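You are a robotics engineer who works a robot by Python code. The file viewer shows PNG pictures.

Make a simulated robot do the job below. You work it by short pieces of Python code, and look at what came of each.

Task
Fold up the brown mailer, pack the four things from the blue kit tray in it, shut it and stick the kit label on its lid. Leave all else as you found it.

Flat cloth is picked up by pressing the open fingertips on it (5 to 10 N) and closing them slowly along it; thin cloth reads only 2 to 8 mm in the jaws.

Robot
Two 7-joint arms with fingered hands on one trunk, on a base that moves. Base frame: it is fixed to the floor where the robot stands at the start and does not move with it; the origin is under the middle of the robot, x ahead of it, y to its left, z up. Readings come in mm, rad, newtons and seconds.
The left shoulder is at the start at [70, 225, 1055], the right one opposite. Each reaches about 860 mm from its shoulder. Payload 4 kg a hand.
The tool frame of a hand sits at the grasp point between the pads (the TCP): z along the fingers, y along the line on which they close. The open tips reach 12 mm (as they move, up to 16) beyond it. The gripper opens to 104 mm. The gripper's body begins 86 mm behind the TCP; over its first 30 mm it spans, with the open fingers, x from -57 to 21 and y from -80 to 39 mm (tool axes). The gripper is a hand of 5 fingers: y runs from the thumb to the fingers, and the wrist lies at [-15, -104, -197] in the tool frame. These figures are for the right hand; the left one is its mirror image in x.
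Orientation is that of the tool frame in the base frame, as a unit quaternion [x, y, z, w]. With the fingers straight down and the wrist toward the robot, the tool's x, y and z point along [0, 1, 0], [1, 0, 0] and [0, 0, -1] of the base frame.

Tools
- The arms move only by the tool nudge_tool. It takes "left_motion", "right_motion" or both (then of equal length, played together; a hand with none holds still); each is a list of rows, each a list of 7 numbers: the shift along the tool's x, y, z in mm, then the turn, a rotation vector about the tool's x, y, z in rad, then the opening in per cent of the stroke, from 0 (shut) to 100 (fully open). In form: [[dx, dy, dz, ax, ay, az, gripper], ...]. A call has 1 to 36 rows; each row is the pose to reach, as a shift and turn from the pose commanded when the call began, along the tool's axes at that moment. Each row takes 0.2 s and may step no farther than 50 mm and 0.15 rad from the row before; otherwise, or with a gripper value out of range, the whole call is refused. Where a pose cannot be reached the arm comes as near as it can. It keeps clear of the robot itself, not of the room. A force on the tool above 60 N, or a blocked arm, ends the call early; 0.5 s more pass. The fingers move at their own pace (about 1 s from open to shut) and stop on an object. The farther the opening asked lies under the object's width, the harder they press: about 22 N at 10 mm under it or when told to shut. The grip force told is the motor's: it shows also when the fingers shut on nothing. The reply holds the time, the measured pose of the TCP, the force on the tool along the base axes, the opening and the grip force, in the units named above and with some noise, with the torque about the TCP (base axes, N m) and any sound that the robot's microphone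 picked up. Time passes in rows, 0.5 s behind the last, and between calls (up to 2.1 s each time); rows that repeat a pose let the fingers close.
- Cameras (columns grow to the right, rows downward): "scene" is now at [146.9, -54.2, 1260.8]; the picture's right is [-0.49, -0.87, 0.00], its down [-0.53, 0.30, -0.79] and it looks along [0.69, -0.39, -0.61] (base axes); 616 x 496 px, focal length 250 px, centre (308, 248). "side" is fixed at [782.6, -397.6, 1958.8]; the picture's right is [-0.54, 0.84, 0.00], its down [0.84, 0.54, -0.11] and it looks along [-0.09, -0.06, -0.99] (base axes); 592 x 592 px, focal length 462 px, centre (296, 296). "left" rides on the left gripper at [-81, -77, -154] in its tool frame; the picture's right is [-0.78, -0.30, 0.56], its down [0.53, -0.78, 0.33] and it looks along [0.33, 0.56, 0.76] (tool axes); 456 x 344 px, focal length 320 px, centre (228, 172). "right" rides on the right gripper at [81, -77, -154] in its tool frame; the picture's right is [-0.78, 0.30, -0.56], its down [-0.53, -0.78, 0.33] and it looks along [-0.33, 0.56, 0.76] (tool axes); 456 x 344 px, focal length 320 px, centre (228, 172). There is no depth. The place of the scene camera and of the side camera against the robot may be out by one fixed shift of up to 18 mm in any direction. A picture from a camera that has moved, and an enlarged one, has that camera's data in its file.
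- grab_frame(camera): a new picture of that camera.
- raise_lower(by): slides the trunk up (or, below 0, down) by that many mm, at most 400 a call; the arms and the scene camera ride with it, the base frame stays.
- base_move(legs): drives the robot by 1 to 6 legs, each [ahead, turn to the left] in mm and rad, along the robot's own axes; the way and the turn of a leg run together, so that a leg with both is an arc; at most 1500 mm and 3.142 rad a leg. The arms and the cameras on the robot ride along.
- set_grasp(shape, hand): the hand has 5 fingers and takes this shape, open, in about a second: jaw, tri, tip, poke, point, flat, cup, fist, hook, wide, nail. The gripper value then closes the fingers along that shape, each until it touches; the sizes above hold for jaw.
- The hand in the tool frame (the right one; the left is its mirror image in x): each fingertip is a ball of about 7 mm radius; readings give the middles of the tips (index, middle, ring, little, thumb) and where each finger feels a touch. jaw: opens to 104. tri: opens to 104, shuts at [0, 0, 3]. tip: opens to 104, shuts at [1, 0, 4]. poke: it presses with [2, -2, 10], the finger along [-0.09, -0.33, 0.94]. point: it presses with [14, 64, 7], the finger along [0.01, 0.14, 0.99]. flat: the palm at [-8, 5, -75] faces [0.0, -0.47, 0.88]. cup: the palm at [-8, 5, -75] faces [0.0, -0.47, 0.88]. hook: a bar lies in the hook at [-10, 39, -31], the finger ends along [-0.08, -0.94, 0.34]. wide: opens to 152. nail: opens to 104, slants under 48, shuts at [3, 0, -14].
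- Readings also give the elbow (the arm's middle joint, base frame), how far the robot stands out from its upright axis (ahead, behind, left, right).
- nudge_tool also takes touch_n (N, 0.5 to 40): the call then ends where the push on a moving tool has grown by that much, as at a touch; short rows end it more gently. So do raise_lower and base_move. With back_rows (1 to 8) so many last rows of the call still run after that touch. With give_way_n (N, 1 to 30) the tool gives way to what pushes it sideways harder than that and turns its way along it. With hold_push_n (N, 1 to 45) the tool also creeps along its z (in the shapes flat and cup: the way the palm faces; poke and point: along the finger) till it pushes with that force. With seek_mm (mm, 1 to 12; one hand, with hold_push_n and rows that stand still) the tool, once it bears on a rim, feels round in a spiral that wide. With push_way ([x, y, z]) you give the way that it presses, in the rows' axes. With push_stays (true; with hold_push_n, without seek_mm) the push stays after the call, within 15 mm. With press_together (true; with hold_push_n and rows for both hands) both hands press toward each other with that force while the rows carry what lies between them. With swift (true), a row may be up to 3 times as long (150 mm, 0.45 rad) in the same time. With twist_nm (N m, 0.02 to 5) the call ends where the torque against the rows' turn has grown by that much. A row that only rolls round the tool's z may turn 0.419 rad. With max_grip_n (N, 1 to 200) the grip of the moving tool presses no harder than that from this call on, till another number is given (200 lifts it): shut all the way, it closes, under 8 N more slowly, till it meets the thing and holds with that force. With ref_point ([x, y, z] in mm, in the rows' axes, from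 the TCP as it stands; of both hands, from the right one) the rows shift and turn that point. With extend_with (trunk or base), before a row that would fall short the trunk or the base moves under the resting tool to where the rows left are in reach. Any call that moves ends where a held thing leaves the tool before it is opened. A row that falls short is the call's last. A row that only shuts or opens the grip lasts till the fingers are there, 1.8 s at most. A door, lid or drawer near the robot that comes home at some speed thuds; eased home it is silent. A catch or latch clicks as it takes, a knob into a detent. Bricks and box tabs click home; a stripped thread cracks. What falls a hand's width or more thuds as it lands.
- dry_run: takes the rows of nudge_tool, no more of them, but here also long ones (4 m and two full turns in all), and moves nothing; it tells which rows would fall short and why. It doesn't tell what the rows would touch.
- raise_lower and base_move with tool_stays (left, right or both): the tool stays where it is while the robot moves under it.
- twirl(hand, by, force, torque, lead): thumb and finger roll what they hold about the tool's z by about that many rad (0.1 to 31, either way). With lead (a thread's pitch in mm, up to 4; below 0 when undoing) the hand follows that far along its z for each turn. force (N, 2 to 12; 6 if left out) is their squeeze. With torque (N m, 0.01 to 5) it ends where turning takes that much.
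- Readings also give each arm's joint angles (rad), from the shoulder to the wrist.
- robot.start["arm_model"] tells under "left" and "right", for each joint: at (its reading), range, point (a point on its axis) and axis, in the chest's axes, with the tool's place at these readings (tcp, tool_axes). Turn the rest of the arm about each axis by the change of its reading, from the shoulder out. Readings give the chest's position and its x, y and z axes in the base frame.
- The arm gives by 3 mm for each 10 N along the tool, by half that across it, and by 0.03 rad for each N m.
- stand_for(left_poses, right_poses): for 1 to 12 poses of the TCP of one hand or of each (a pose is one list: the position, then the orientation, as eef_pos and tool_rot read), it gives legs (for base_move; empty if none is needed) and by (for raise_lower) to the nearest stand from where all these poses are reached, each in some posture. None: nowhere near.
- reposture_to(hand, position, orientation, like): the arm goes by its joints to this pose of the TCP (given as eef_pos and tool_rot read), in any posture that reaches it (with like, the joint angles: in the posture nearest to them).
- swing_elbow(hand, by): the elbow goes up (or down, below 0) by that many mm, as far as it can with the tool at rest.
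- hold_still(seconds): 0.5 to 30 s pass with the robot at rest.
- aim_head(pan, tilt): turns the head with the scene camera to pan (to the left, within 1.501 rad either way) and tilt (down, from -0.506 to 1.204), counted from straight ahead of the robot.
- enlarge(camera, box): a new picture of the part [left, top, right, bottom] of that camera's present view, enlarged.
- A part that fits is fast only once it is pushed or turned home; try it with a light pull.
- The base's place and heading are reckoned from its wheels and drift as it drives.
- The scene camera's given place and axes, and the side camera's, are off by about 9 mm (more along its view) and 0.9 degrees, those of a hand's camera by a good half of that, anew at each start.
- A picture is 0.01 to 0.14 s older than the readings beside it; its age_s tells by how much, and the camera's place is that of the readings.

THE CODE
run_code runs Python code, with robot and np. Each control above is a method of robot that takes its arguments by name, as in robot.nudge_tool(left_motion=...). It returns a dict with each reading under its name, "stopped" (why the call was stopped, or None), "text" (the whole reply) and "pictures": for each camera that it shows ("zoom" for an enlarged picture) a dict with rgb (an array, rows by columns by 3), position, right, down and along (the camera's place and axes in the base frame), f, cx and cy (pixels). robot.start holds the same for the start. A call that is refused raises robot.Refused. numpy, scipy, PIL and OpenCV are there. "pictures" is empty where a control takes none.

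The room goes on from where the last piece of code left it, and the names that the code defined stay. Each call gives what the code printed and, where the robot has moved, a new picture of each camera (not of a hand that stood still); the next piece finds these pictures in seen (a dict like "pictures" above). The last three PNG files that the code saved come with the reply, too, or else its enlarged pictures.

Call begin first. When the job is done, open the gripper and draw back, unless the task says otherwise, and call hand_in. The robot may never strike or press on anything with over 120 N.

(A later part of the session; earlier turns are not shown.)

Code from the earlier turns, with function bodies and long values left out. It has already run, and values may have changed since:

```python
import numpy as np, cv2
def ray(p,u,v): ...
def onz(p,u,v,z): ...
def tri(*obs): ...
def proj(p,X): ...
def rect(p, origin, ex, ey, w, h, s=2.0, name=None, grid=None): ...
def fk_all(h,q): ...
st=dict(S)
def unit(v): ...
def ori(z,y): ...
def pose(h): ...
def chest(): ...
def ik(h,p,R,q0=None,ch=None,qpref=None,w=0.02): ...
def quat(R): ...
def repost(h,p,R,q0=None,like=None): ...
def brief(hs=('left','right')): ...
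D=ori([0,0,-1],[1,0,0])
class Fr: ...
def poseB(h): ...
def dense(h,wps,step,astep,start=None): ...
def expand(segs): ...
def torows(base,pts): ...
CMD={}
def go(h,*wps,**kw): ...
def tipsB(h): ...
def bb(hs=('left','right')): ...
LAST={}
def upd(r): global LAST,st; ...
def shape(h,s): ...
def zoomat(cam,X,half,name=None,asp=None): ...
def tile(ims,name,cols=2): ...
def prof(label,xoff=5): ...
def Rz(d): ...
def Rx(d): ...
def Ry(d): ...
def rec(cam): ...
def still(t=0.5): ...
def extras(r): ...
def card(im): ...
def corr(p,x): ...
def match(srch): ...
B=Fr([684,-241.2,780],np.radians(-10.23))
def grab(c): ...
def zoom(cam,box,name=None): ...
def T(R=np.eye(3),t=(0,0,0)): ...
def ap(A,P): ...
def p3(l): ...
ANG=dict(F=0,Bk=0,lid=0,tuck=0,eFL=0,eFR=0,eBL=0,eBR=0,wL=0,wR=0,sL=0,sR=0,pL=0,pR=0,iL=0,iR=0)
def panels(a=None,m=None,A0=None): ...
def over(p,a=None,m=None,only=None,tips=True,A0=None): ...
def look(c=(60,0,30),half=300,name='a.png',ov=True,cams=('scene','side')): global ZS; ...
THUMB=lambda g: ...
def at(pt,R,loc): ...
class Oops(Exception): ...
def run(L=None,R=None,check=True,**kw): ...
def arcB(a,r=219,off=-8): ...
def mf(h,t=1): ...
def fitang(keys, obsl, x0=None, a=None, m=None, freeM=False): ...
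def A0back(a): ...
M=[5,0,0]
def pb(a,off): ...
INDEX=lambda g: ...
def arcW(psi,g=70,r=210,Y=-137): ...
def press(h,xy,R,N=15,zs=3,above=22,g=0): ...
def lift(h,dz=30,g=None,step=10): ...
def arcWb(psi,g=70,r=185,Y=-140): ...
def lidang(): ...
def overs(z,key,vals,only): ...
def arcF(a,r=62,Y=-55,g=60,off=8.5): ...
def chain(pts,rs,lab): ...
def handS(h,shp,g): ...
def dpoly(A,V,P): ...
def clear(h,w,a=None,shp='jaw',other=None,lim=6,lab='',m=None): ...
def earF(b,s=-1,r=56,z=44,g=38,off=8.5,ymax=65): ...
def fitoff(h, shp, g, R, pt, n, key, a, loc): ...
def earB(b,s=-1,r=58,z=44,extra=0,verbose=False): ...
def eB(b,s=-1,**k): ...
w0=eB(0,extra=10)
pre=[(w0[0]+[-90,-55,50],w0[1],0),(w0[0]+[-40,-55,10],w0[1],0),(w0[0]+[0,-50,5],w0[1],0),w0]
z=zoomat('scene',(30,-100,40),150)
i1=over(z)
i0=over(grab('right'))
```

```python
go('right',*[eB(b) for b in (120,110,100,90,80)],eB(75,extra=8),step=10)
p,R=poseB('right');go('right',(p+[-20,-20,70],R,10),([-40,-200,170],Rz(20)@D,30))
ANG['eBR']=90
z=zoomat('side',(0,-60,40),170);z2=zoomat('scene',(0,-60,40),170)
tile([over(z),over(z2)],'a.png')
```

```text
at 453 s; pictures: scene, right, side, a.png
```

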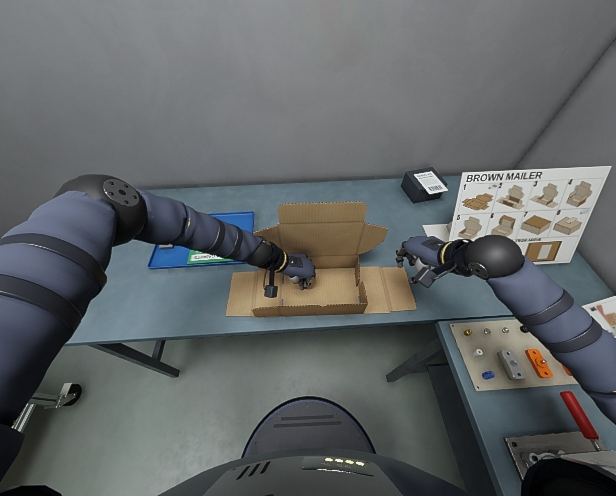

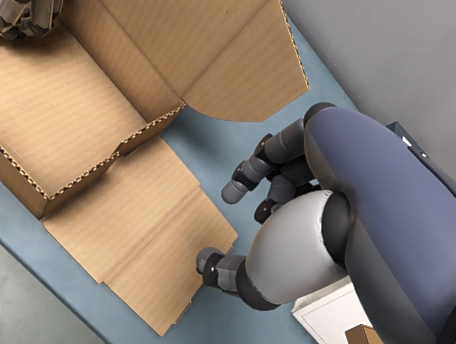

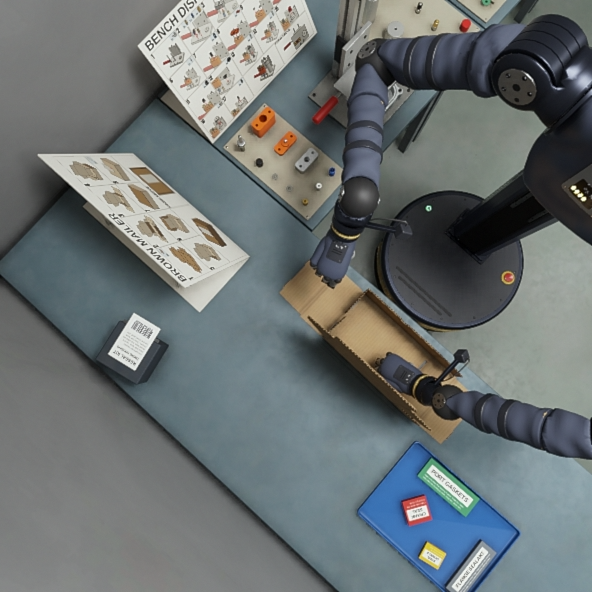

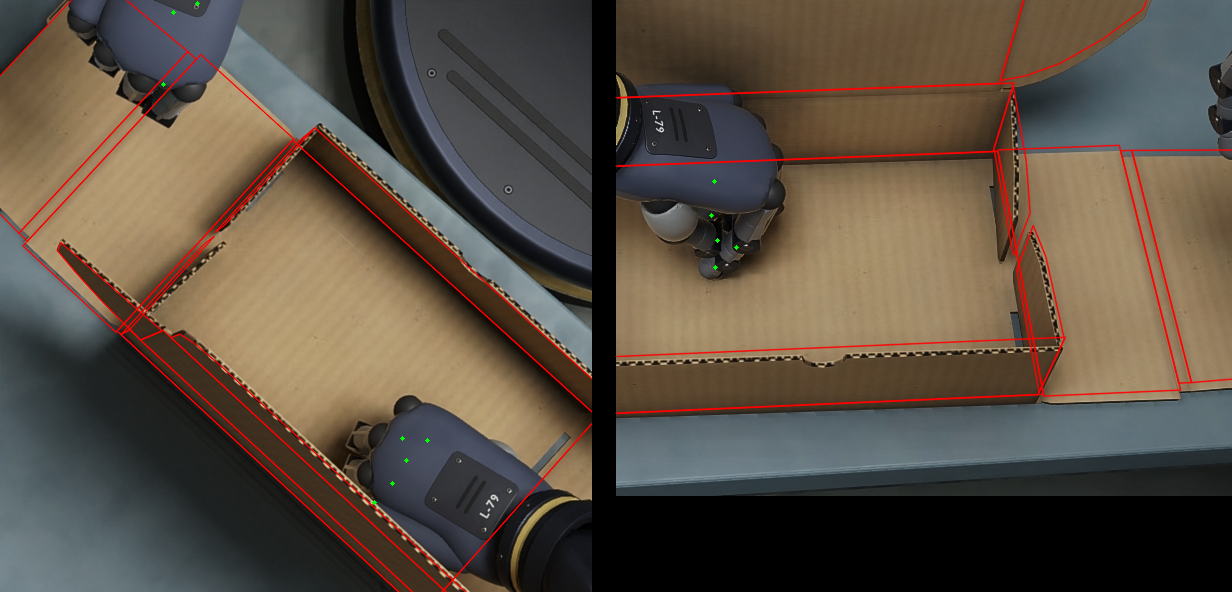

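```python
M=[3.5,0,0];ANG.update(eBR=96,Bk=91.5)
lift('left',100,step=20)
go('left',([-50,170,150],Rz(-20)@D,38))
shape('right','jaw')
RR=Rz(70)@D
clear('right',(np.array([5,-52,13.]),RR,0),lim=12)
go('right',([-10,-70,140],RR,0),([5,-52,100],RR,0))
press('right',(5,-52),RR,N=15)
w0=earF(0,s=1,off=22)
go('left',(w0[0]+[0,0,60],w0[1],38),w0,step=15)
go('left',*[earF(b,s=1) for b in range(0,131,10)],step=9);print(mf('left'),LAST.get('left_touch'))
ANG['eFL']=128
i0=over(grab('left'))
go('left',*[earF(b,s=1) for b in (120,110,100,90,80)],earF(80,s=1,off=16),step=10);lift('left',60)
p,R=poseB('left');go('left',(p+[-40,60,20],Rz(-20)@D,38))
z=zoomat('side',(-30,100,40),150);z2=zoomat('scene',(-30,100,40),150)
tile([overs(z,'eFL',[80,90,100],['eFL','F']),overs(z2,'eFL',[80,90,100],['eFL','F']),i0],'a.png',3)
```

```text
index-base -1; middle-base -1; ring-base 3; thumb-base 0; little-Bk 11; little-lid 7; palm-lid 11; index-table 2
  >> stopped in row 5 (right hand): the force on the tool changed by as much as was asked; the commanded pose now lies on the row's line, as far along as the tool got
right pB [  7.  -47.5  16.6] FB [ 1.9  5.2 15. ] open 3.0 g 0.0 q [0.43, 0.47, -0.74, 1.42, 1.1, -0.98, -0.83] elb [353.2, -493.3, 1035.8]
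    right_touch [[10.2, 23.8, 12.6], None, None, None, None]
[0.2 0.9 0.3] [None, None, None, None, [-7.2, -23.9, 3.0]]
at 481 s; pictures: scene, right, left, side, a.png
```

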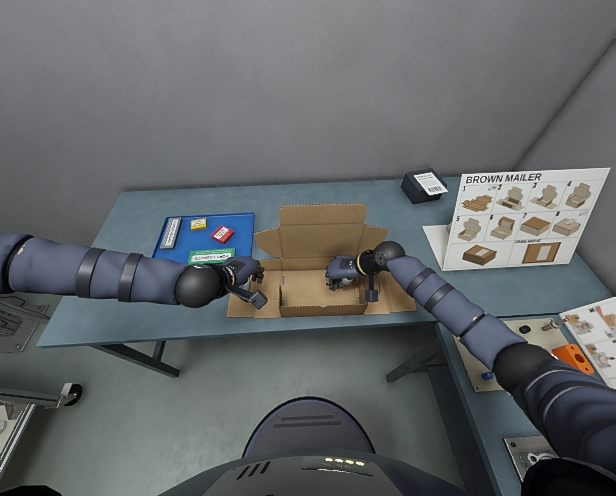

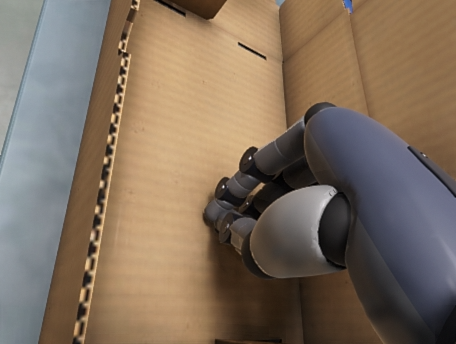

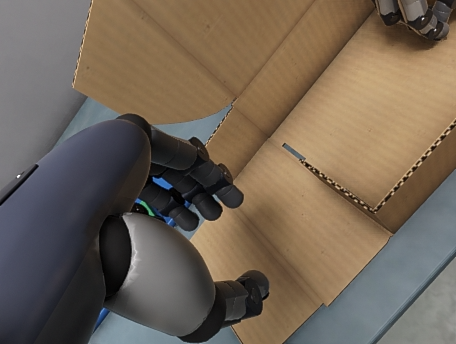

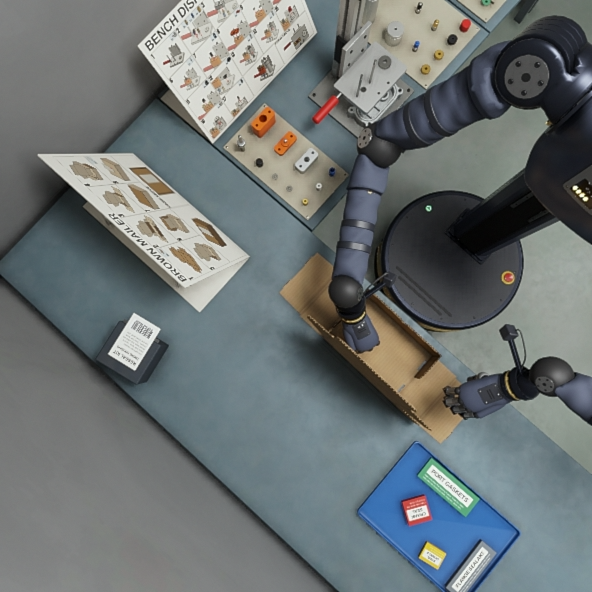

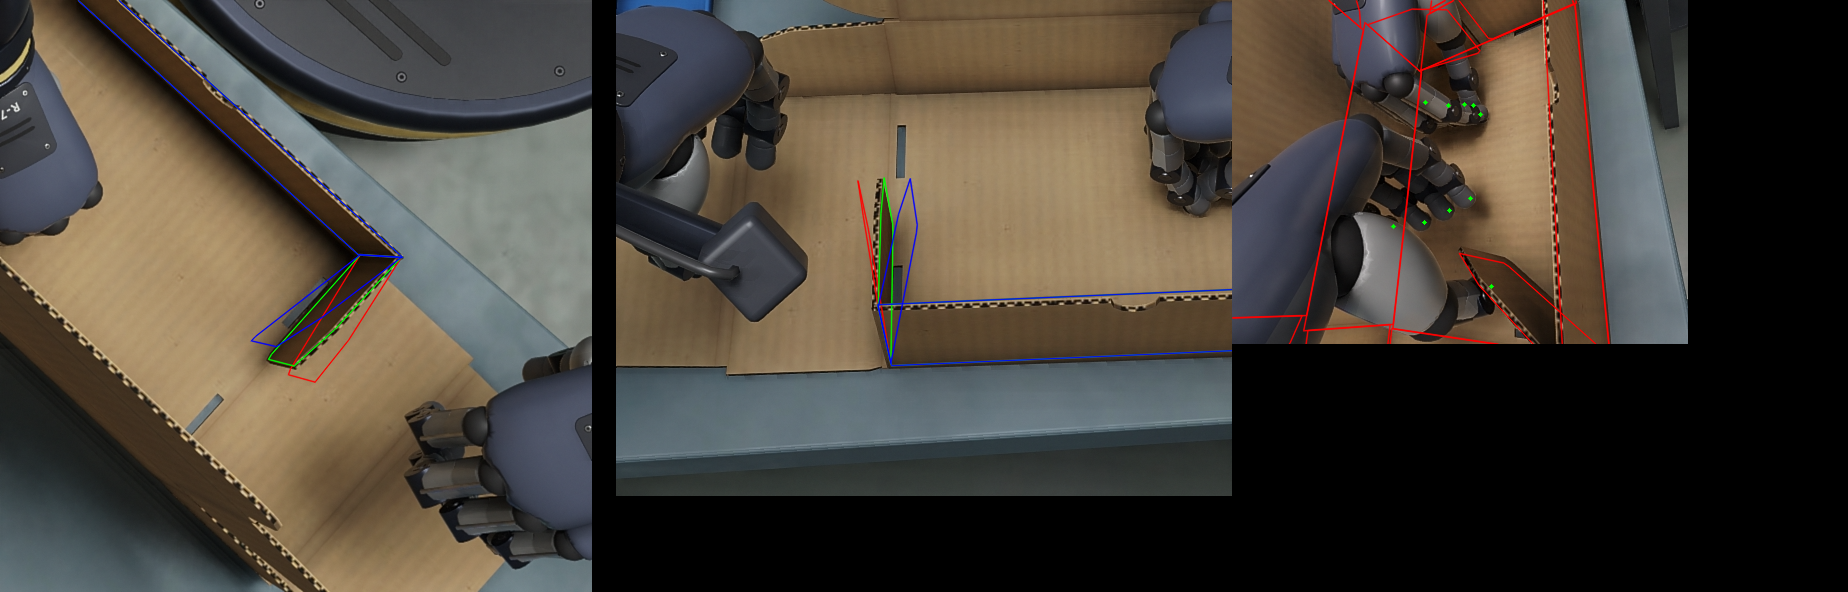

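```python
ANG['eFL']=89
def eBl(b,**k):
    w=eB(b,s=1,**k);return (w[0],w[1],3)
w0=eBl(0,extra=10)
pre=[(w0[0]+[-90,55,50],w0[1],3),(w0[0]+[-40,55,15],w0[1],3),(w0[0]+[0,50,10],w0[1],3),w0]
for w in pre: clear('left',w,shp='tip',lim=8,lab='pre')
for b in (0,20,60,130): clear('left',eBl(b),dict(eBL=b),shp='tip',lim=8,lab=b,other=('jaw',0))
go('left',(pre[0][0]+[0,0,40],pre[0][1],38));shape('left','tip');go('left',(None,None,3))
go('left',*pre,step=20)
go('left',*[eBl(b) for b in range(0,131,10)],step=9);print(mf('left'),LAST.get('left_touch'),st['left_fingertips'])
ANG['eBL']=128
z=zoomat('scene',(30,100,40),150);i1=over(z);i0=over(grab('left'))
tile([i1,i0],'a.png')
```

```text
pre 
pre 
pre 
pre 
0 thumb-eBL -2
20 thumb-eBL -1; palm-wL 7
60 index-eBL -0; thumb-eBL 5
130 index-eBL -2; thumb-eFL -3
[-0.3  0.8 -0.1] [[-2.8, 7.2, 4.2], None, None, None, None] [[-2.7, 5.7, 3.4], [9.3, -4.4, -51.5], [25.0, -6.8, -59.8], [35.9, -8.3, -65.2], [-0.2, -8.5, 3.1]]
at 500 s; pictures: scene, left, side, a.png
```

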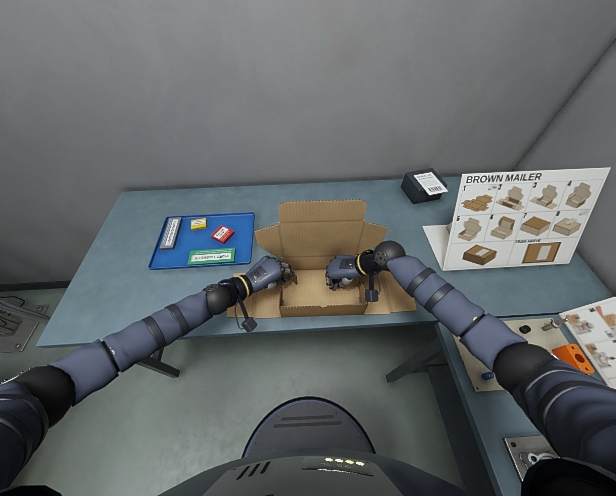

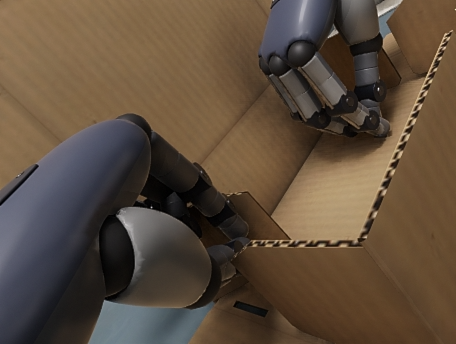

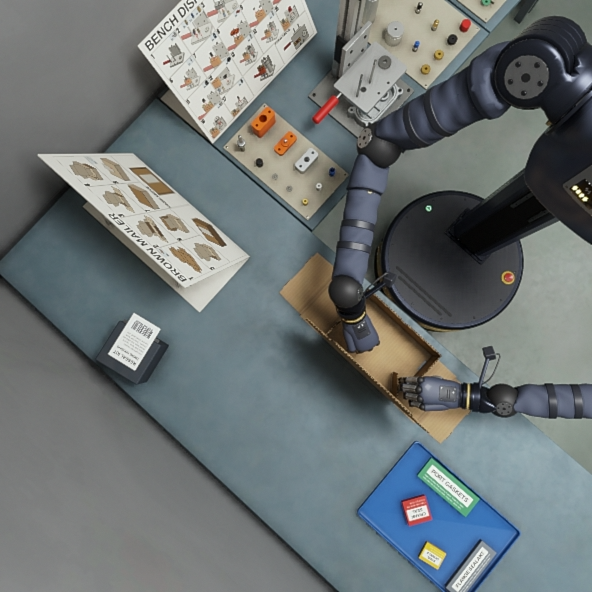

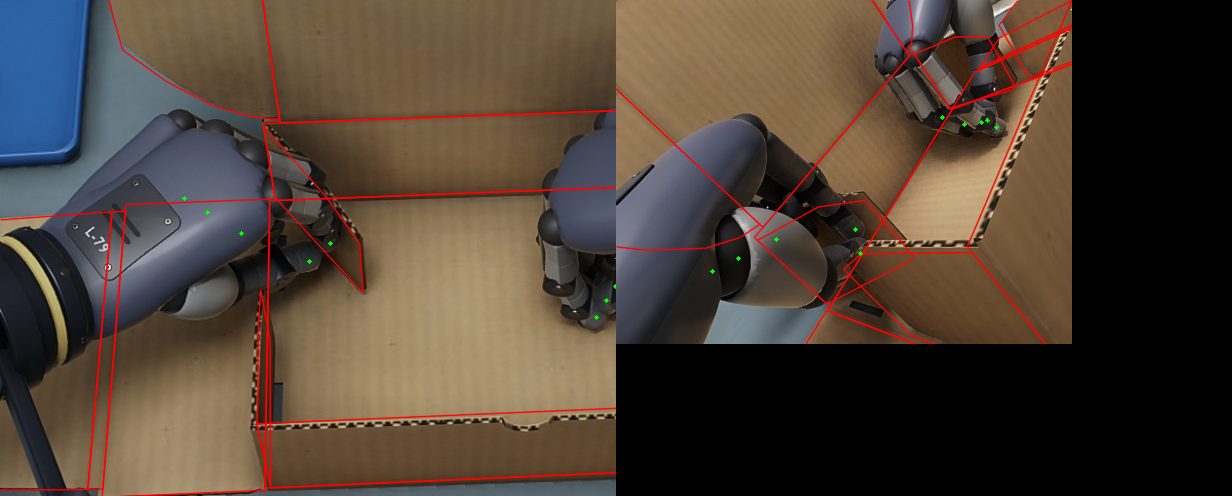

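```python
go('left',*[eBl(b) for b in (120,110,100,90,80)],eBl(75,extra=8),step=10)
p,R=poseB('left');go('left',(p+[-20,20,70],R,10),([-60,230,170],Rz(-20)@D,30))
lift('right',100,g=5,step=20);go('right',([-60,-220,190],Rz(20)@D,5))
ANG['eBL']=95
look(c=(0,0,40),half=200)
```

```text
at 509 s; pictures: scene, right, left, side, a.png
```

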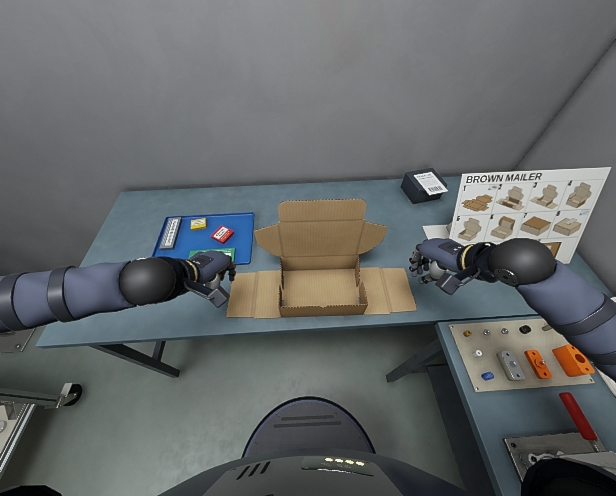

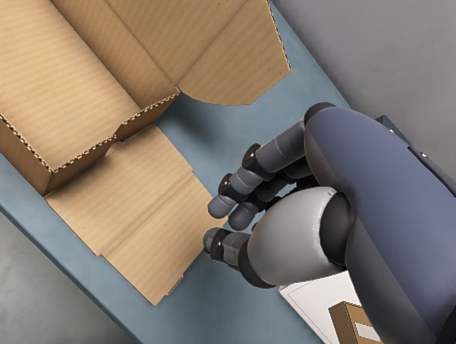

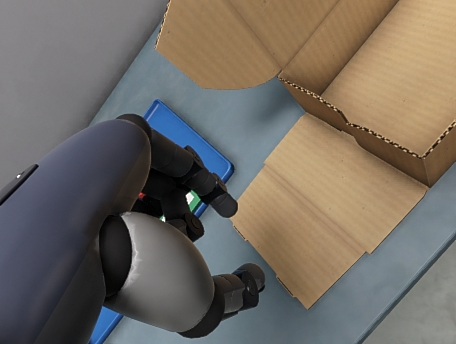

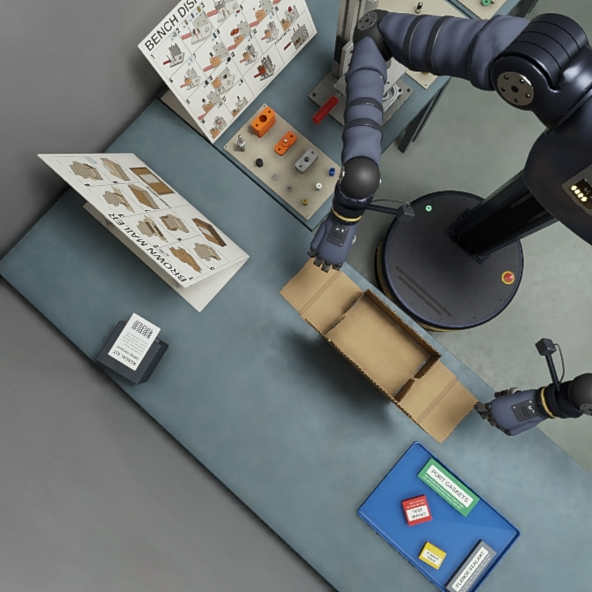

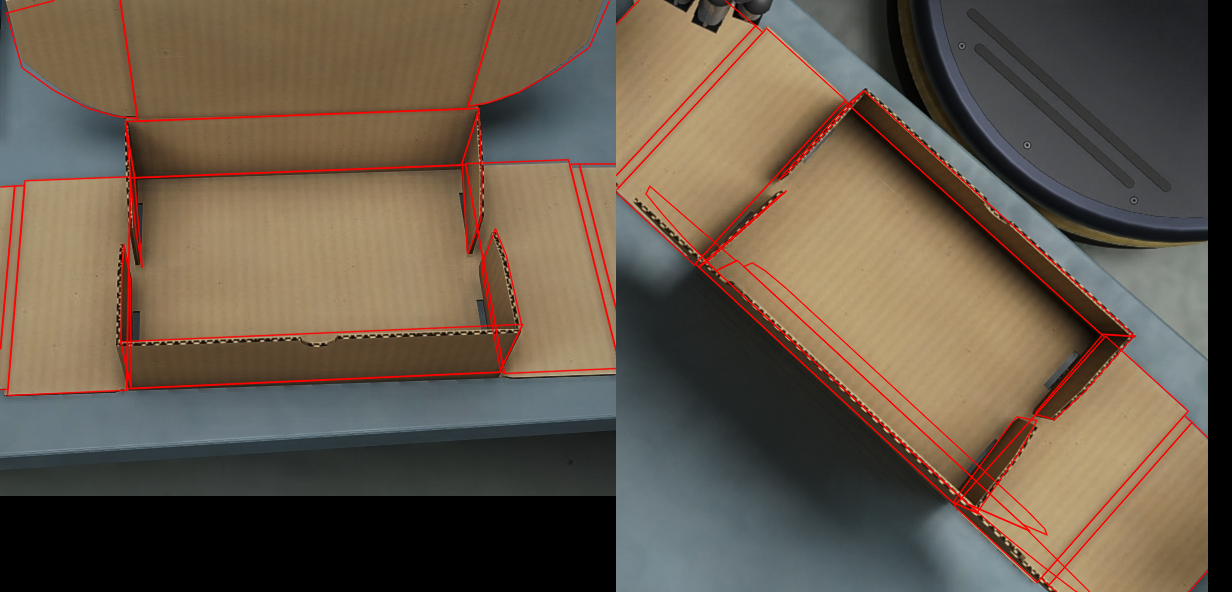

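```python
ANG.update(Bk=89,eBL=97,eBR=96,eFL=89,eFR=90)
shape('left','jaw')
RL=Rz(-72)@D
clear('left',(np.array([5,55,13.]),RL,0),lim=12)
go('left',([-10,70,140],RL,2),([5,55,100],RL,2))
press('left',(5,55),RL,N=5,g=2)
p,R=poseB('left')
r=go('left',(p+[-65,0,0],R,2),step=5,hold_push_n=5);bb('left')
M=[3.5-65,0,0]
look(c=(-60,0,40),half=300)
```

```text
index-base -1; middle-base -1; ring-base 3; thumb-base 0; index-table 2
  >> stopped in row 5 (left hand): the force on the tool changed by as much as was asked; the commanded pose now lies on the row's line, as far along as the tool got
left pB [ 6.9 54.1 14.4] FB [-0.2  0.3  3.7] open 3.3 g 0.0 q [1.17, 0.36, -1.98, 1.33, 1.51, -0.33, -0.3] elb [617.1, 156.6, 1172.3]
    left_touch [None, None, None, None, [-4.1, -12.1, 12.2]]
left pB [-58.8  55.9  15.1] FB [1.8 0.4 5. ] open 1.6 g 0.1 q [1.08, 0.47, -1.91, 1.58, 0.96, -0.42, 0.14] elb [601.4, 191.3, 1155.3]
    left_touch [None, None, None, None, [-4.1, -13.1, 12.2]]
at 521 s; pictures: scene, left, side, a.png
```

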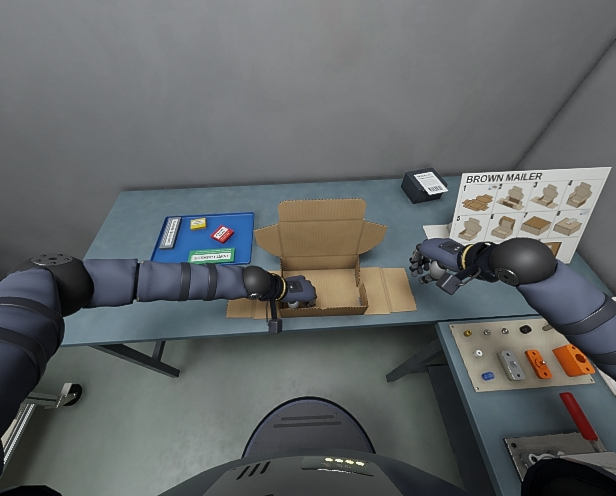

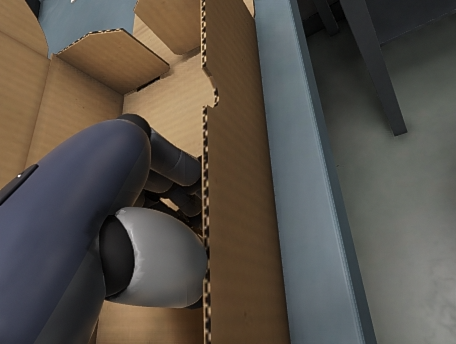

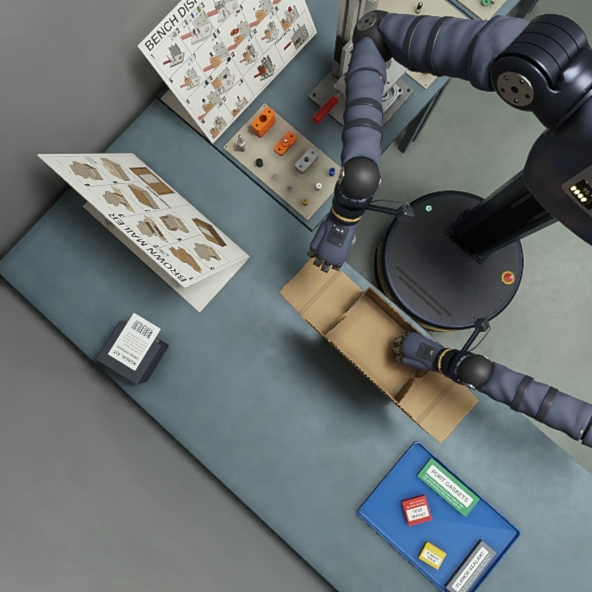

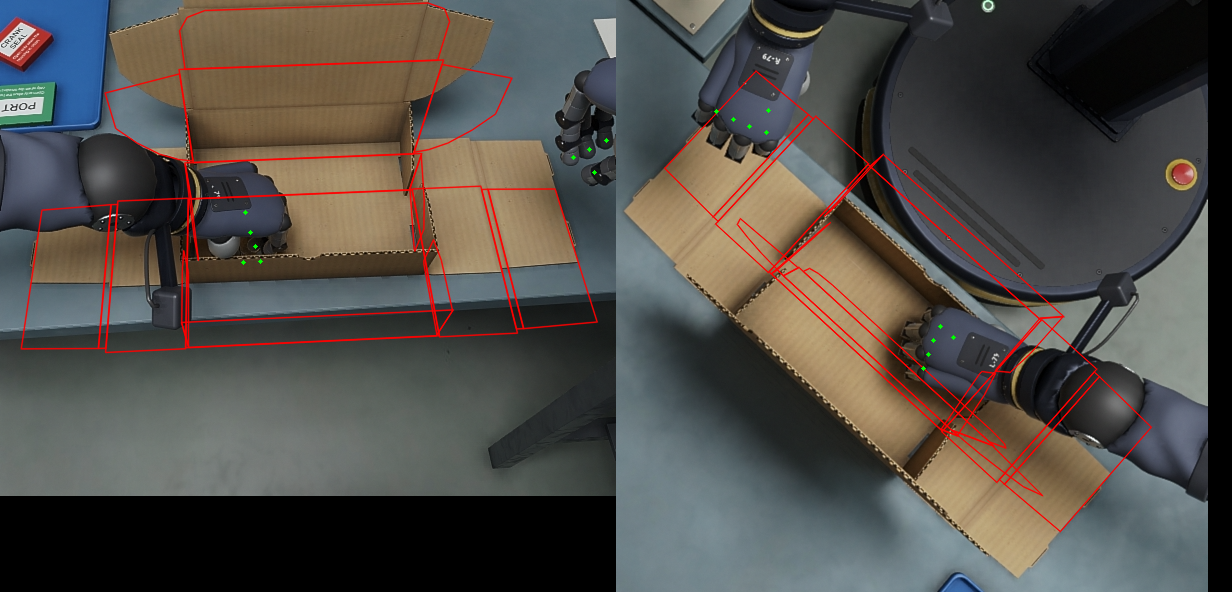

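```python
M=[3.5,0,0]
p,R=poseB('left');go('left',(p+[15,0,10],R,2),(p+[25,0,120],R,2),([-60,200,170],Rz(-30)@D,2),step=15)
z=zoomat('side',(-30,0,40),170);z2=zoomat('scene',(-30,0,40),170)
tile([overs(z,'F',[80,85,90],['F','base']),overs(z2,'F',[80,85,90],['F','base'])],'a.png')
```

```text
at 525 s; pictures: scene, left, side, a.png
```

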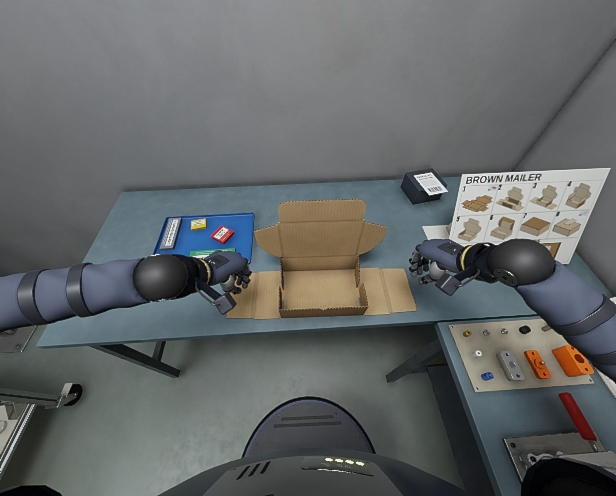

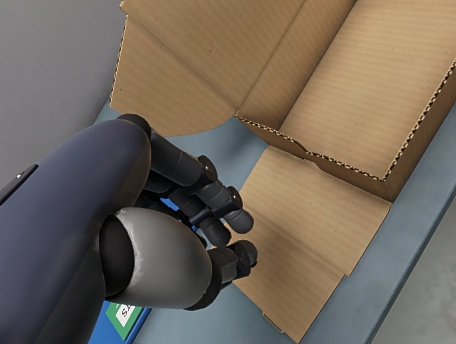

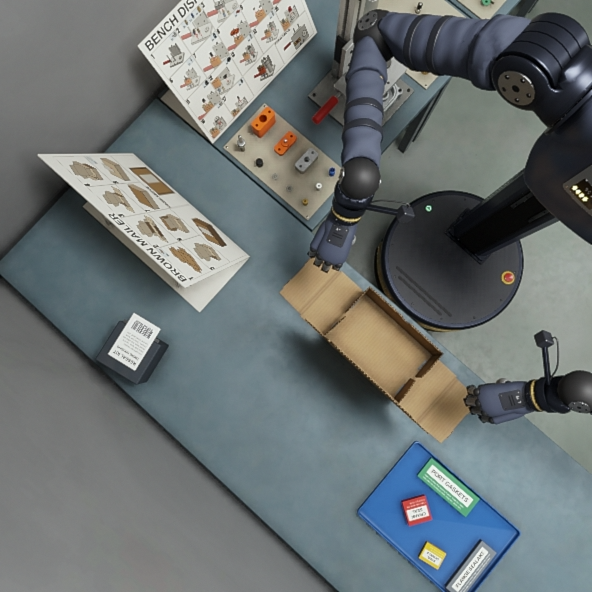

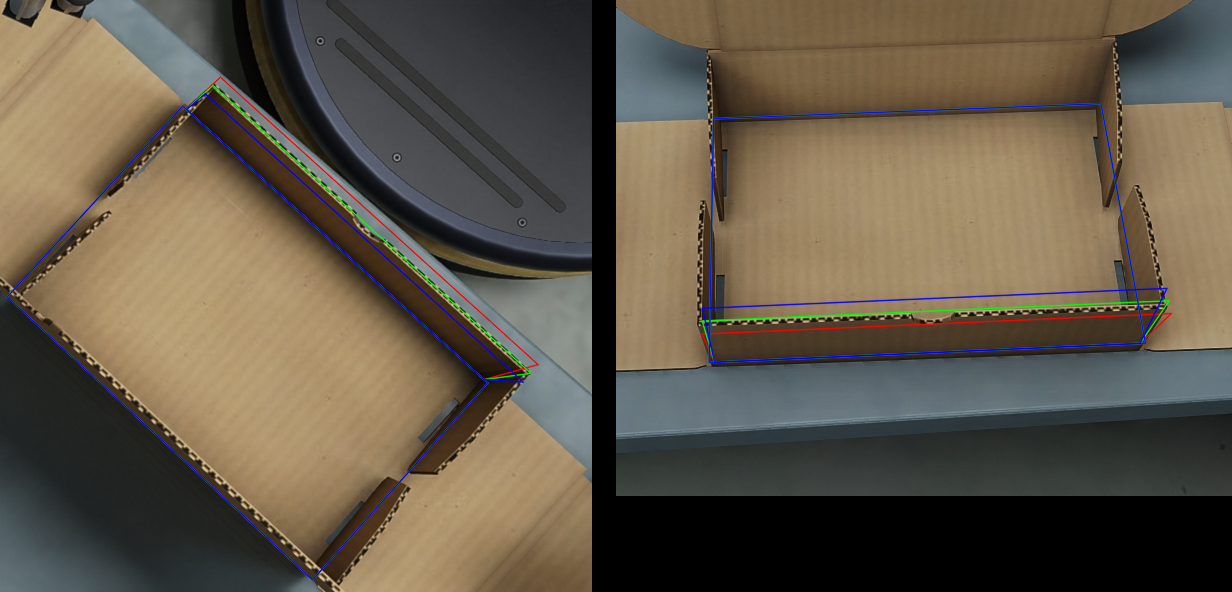

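```python
ANG['F']=85
w=(np.array([-77.5,8,38.]),D,35)
clear('right',w,lim=8)
go('right',([-77.5,8,130],D,35));go('right',w,step=15)
go('right',(w[0],D,0),(w[0],D,0),(w[0],D,0),(w[0],D,0),max_grip_n=8);bb('right')
go('right',(w[0]+[-66,0,1],D,0),step=6);bb('right')
go('right',(None,None,35),(None,None,35),(None,None,35));lift('right',90,step=20)
go('right',([-110,-170,160],Rz(10)@D,40))
M=[3.5-65,0,0]
look(c=(-60,0,40),half=290)
```

```text
right pB [-78.3   7.5  36.9] FB [-0.8 -0.8  0.4] open 0.8 g 0.1 q [0.08, 0.27, -0.83, 1.9, -0.26, -1.33, 0.91] elb [263.7, -415.7, 982.0]
    right_touch [None, [-11.2, 0.2, 5.0], None, None, [0.8, -3.3, 3.4]]
right pB [-142.5    8.8   39.7] FB [-0.1 -0.2 -0.2] open 0.0 g 8.3 q [-0.06, 0.31, -0.9, 2.03, -0.38, -1.37, 0.96] elb [218.2, -419.7, 984.2]
    right_touch [[6.1, 1.3, 4.3], [-10.8, 0.2, 3.5], [-26.1, -2.8, 1.5], None, [0.5, -1.8, 3.2]]
at 538 s; pictures: scene, right, side, a.png
```

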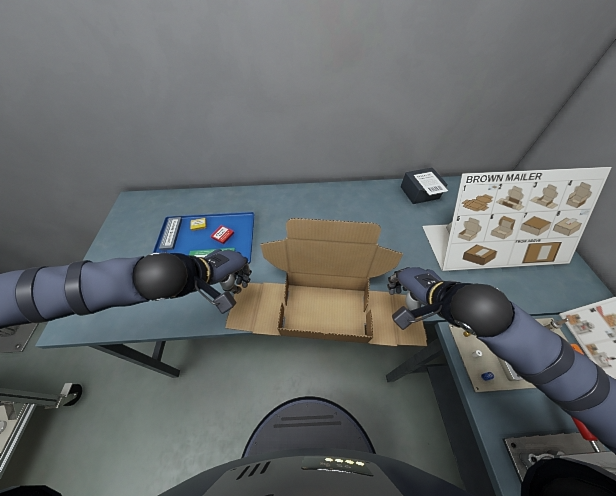

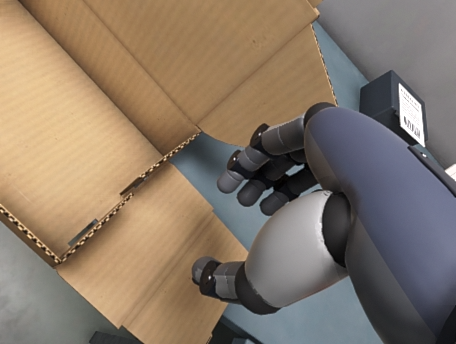

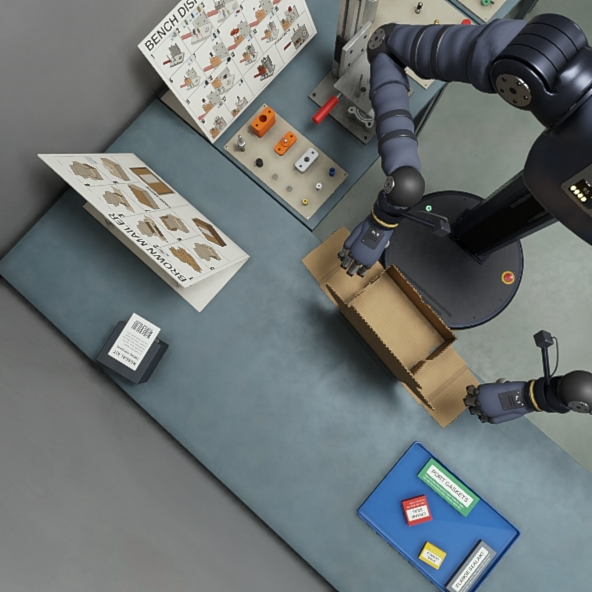

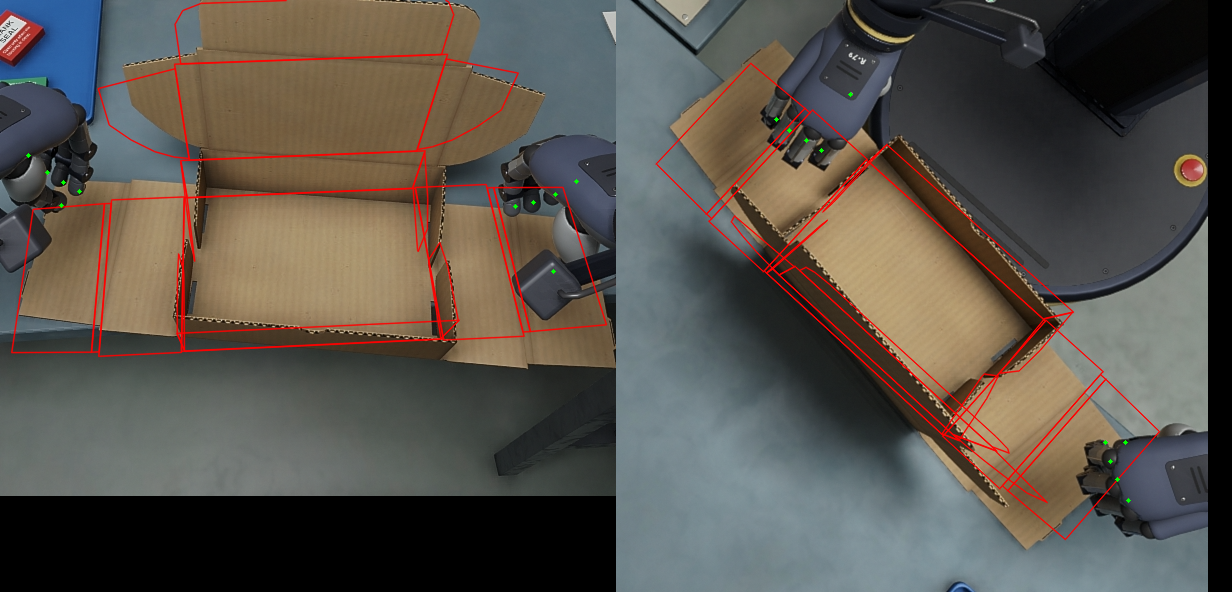

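```python
a,b=ZS['scene'],ZS['side']
x=fitang(['F','Bk'],[(a,'F',1,177,317),(a,'F',2,455,339),(a,'Bk',2,201,148),(a,'Bk',1,445,167),(b,'F',2,283,137),(b,'F',1,445,322),(a,'iL',1,19,316),(a,'sR',1,527,367),(b,'iL',2,412,549),(b,'iR',2,55,125),(a,'wL',5,124,65),(a,'wR',5,544,95)],freeM=True)
M=list(x[2:]);ANG.update(F=x[0],Bk=x[1])
tile([over(z) for z in ZS.values()],'a.png')
```

```text
{'F': 86.7, 'Bk': 87.9} [-64.4  -8.1  -7.4] res [-1.4 -1.9  3.6 -0.3 -0.   0.   1.5 -1.2  1.  -1.3  3.3  3.  -0.6  0.4  0.7  0.1  1.2  0.9  0.4  1.7  0.8  0.9  2.  -0.6]
at 538 s; pictures: a.png
```

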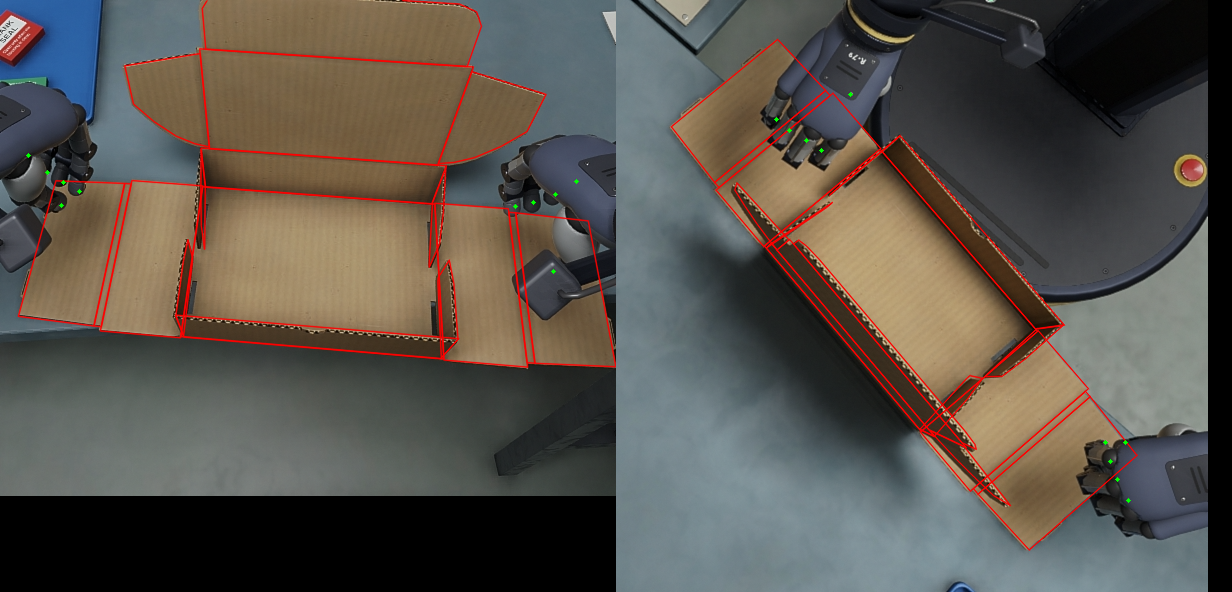

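```python
T0=Fr(B.o,B.th)
def rebase():
    global B,M
    B=Fr(B.w([M[0],M[1],0]),B.th+np.radians(M[2]));M=[0,0,0];CMD.clear()
    print('box in table frame',T0.l(B.o),round(np.degrees(B.th-T0.th),1))
rebase()
def side1(a,s=-1,r=64,X=-66,off=8.5,g=40,yaw=10):
    Rr=Rx(s*a);R=Rx(s*a*0.85)@Rz(-s*yaw)@Ry(-55)@D
    return (at(np.array([X,s*121.3,1.5])+Rr@np.array([0,s*r,-off]),R,THUMB(g)),R,g)
for a in (0,20,40,52): clear('right',side1(a),dict(sR=a),lim=8,lab=a)
pre=[(at([-115,-185,110],Rz(10)@Ry(-25)@D,THUMB(40)),Rz(10)@Ry(-25)@D,40),side1(0,X=-118,off=-15),side1(0,X=-112,off=22),side1(0,off=22)]
for w in pre: clear('right',w,lim=8,lab='pre')
go('right',*pre,*[side1(a) for a in (0,20,40,52)],dry=True)
RL=Rz(-72)@D
go('left',([0,70,140],RL,0),([8,55,100],RL,0))
press('left',(8,55),RL,N=20)
```

```text
box in table frame [-64.4  -8.1   0. ] -7.4
0 thumb-sR -2; thumb-pR 4; thumb-table -14
20 thumb-sR -2; thumb-pR 4
40 index-eFR 6; thumb-sR -2; thumb-pR 4
52 index-eFR -4; thumb-sR -2; thumb-pR 4
pre 
pre 
pre thumb-table -28
pre thumb-table -28
  dry: every row is in reach
  >> stopped in row 6 (left hand): the force on the tool changed by as much as was asked; the commanded pose now lies on the row's line, as far along as the tool got
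left pB [ 8.6 50.5 10.6] FB [-2.8 -1.5 19.1] open 0.0 g 22.2 q [1.13, 0.39, -1.98, 1.46, 1.34, -0.34, -0.26] elb [612.1, 168.1, 1162.5]
    left_touch [[-5.0, 0.4, -1.2], None, [23.9, 1.2, 7.7], None, None]
at 545 s; pictures: scene, left, side
```

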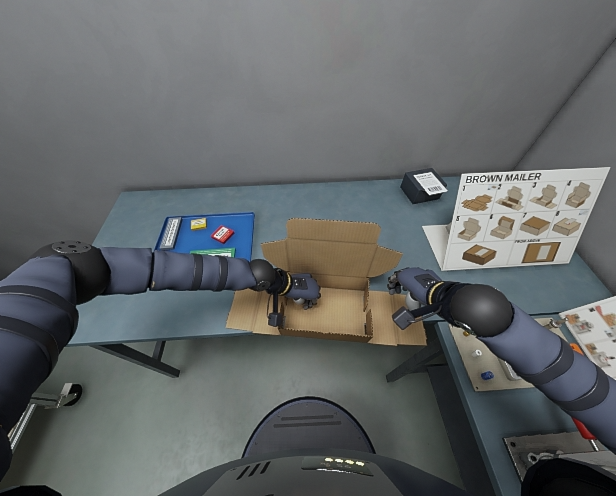

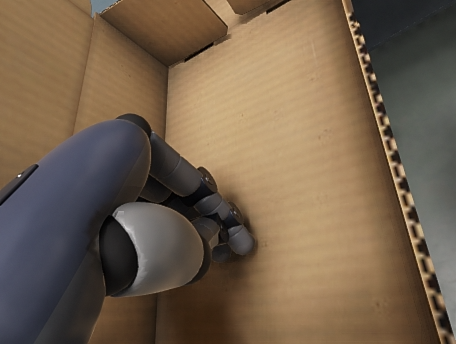

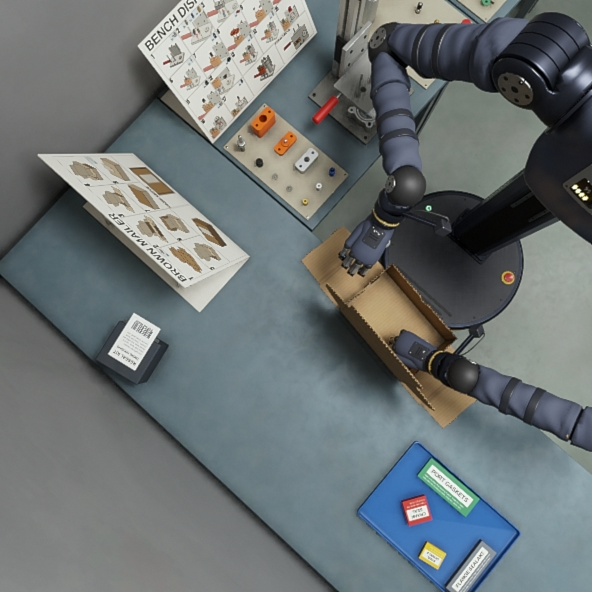

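```python
def s1(a,**k): return side1(a,**{**dict(r=100,X=-61),**k})
for a in (0,20,40,56): clear('right',s1(a),dict(sR=a),lim=8,lab=a)
Rq=Rz(10)@Ry(-25)@D
pre=[(at([-105,-221,100],Rq,THUMB(40)),Rq,40),s1(0,X=-105,off=-15),s1(0,X=-100,off=22),s1(0,off=22)]
go('right',*pre,step=25);bb('right')
go('right',*[s1(a) for a in range(0,57,8)],step=10);print(mf('right'),LAST.get('right_touch'));bb()
ANG['sR']=54
look(c=(0,-100,40),half=220)
```

```text
0 thumb-iR -2; thumb-table -14
20 thumb-iR -2
40 thumb-iR -2
56 thumb-iR -2
right pB [ -45.8 -218.9    4. ] FB [-1.4 -0.   0.9] open 40.7 g 0.1 q [-0.57, -0.01, 0.23, 1.47, -0.35, 0.75, 0.4] elb [78.0, -309.3, 1016.8]
[-0.9 -1.  -0. ] [None, None, None, None, [1.0, -28.8, -12.3]]
left pB [ 9.1 50.2 10.3] FB [-0.8 -2.1 20.6] open 0.0 g 22.0 q [1.13, 0.39, -1.98, 1.46, 1.35, -0.34, -0.26] elb [610.0, 165.6, 1162.8]
    left_touch [[-6.0, -1.1, 0.4], None, [23.1, 1.1, 7.0], None, None]
right pB [ -45.8 -163.3   94.7] FB [-1.  -0.3  0.8] open 40.6 g 0.1 q [-0.76, -0.12, 0.02, 2.0, -0.41, 0.24, -0.5] elb [39.5, -261.2, 1053.2]
    right_touch [None, None, None, None, [1.0, -28.8, -12.3]]
at 554 s; pictures: scene, right, side, a.png
```

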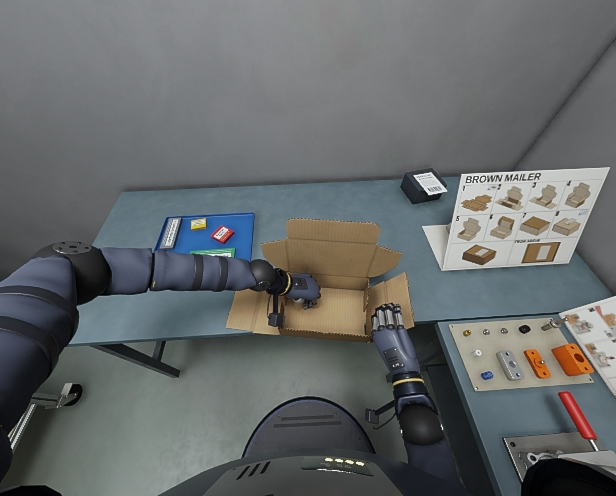

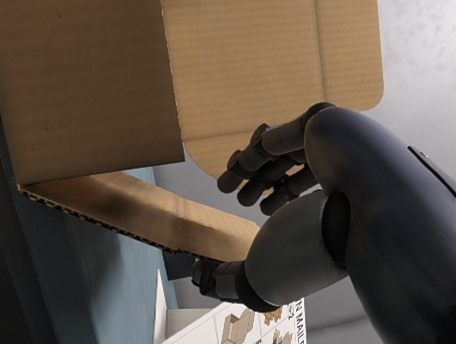

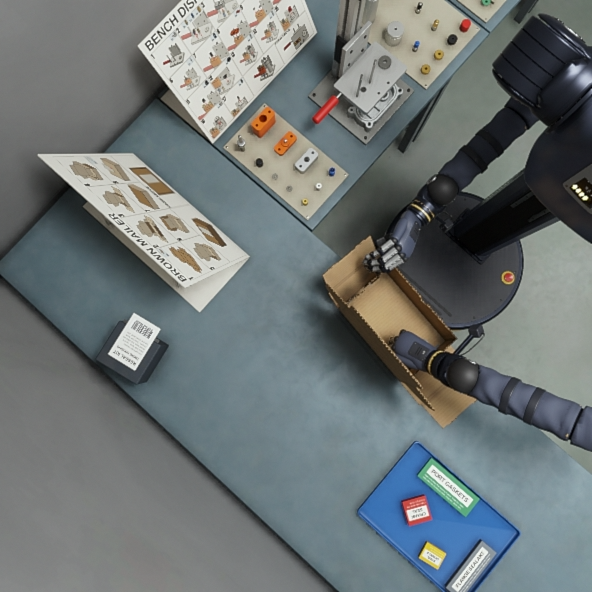

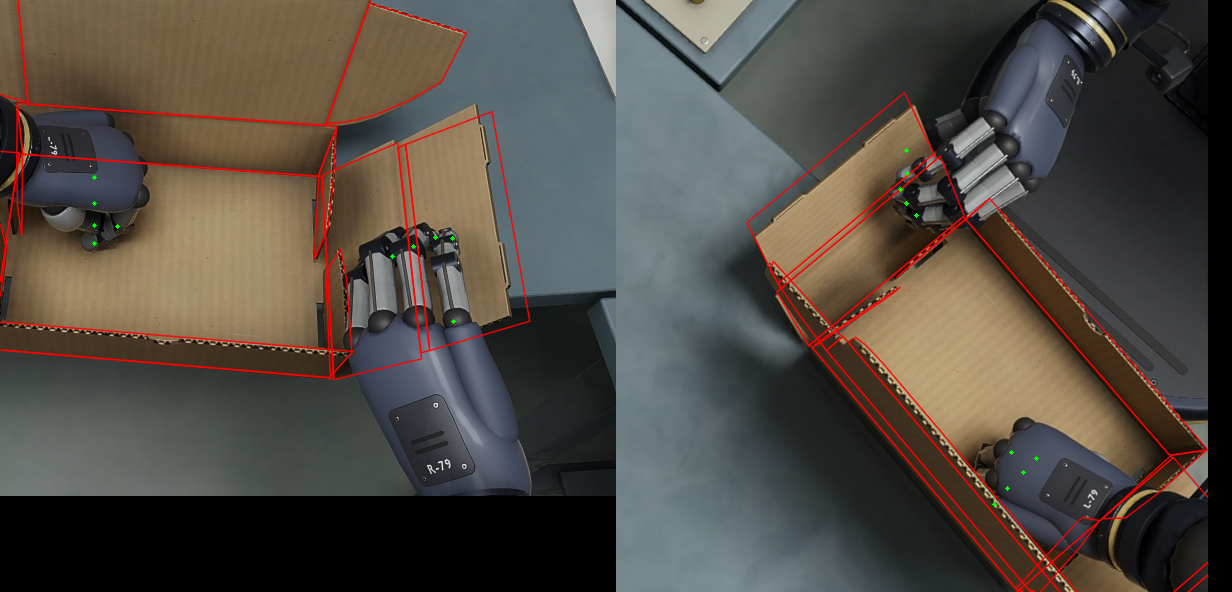

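```python
go('right',*[s1(a) for a in (48,40,32,24)],s1(22,X=-100),step=10)
Rq=Rz(10)@Ry(-30)@D
go('right',(at([-108,-215,110],Rq,THUMB(40)),Rq,40),step=20)
print(poseB('right')[0])
def side2(a,sg=0,s=-1,ri=58,X=-14,off=8.5,g=30,yaw=80,tilt=None):
    n='R' if s<0 else 'L'
    A=panels({'s'+n:a,'p'+n:sg/2,'i'+n:sg/2})['i'+n][0]
    if tilt is None: tilt=np.interp(a+sg,[25,95,180,240],[-42,0,0,8])
    R=Rz(-s*yaw)@Ry(tilt)@D
    return (at(ap(A,[X,s*ri,-off]),R,THUMB(g)),R,g)
ANG['sR']=27
for a,sg in ((27,0),(50,5),(70,10),(90,10),(90,45),(90,90),(90,120),(90,150),(90,170)):
    w=side2(a,sg);clear('right',w,dict(sR=a,pR=sg/2,iR=sg/2),lim=8,lab=(a,sg),other=('jaw',0))
look(c=(0,-100,40),half=220)
```

```text
[ -84.6 -211.9  127.2]
(27, 0) thumb-iR 0
(50, 5) thumb-iR 0
(70, 10) thumb-iR 0
(90, 10) thumb-iR -0
(90, 45) thumb-iR -0
(90, 90) thumb-iR -0; middle-OTHER index 7
(90, 120) thumb-iR -0; middle-OTHER index -6
(90, 150) thumb-iR -0; middle-OTHER index 13
(90, 170) index-base 4; middle-base 4; thumb-eFR 5; thumb-sR 8; thumb-pR 2; thumb-iR -4; index-table 7
at 558 s; pictures: scene, right, side, a.png
```

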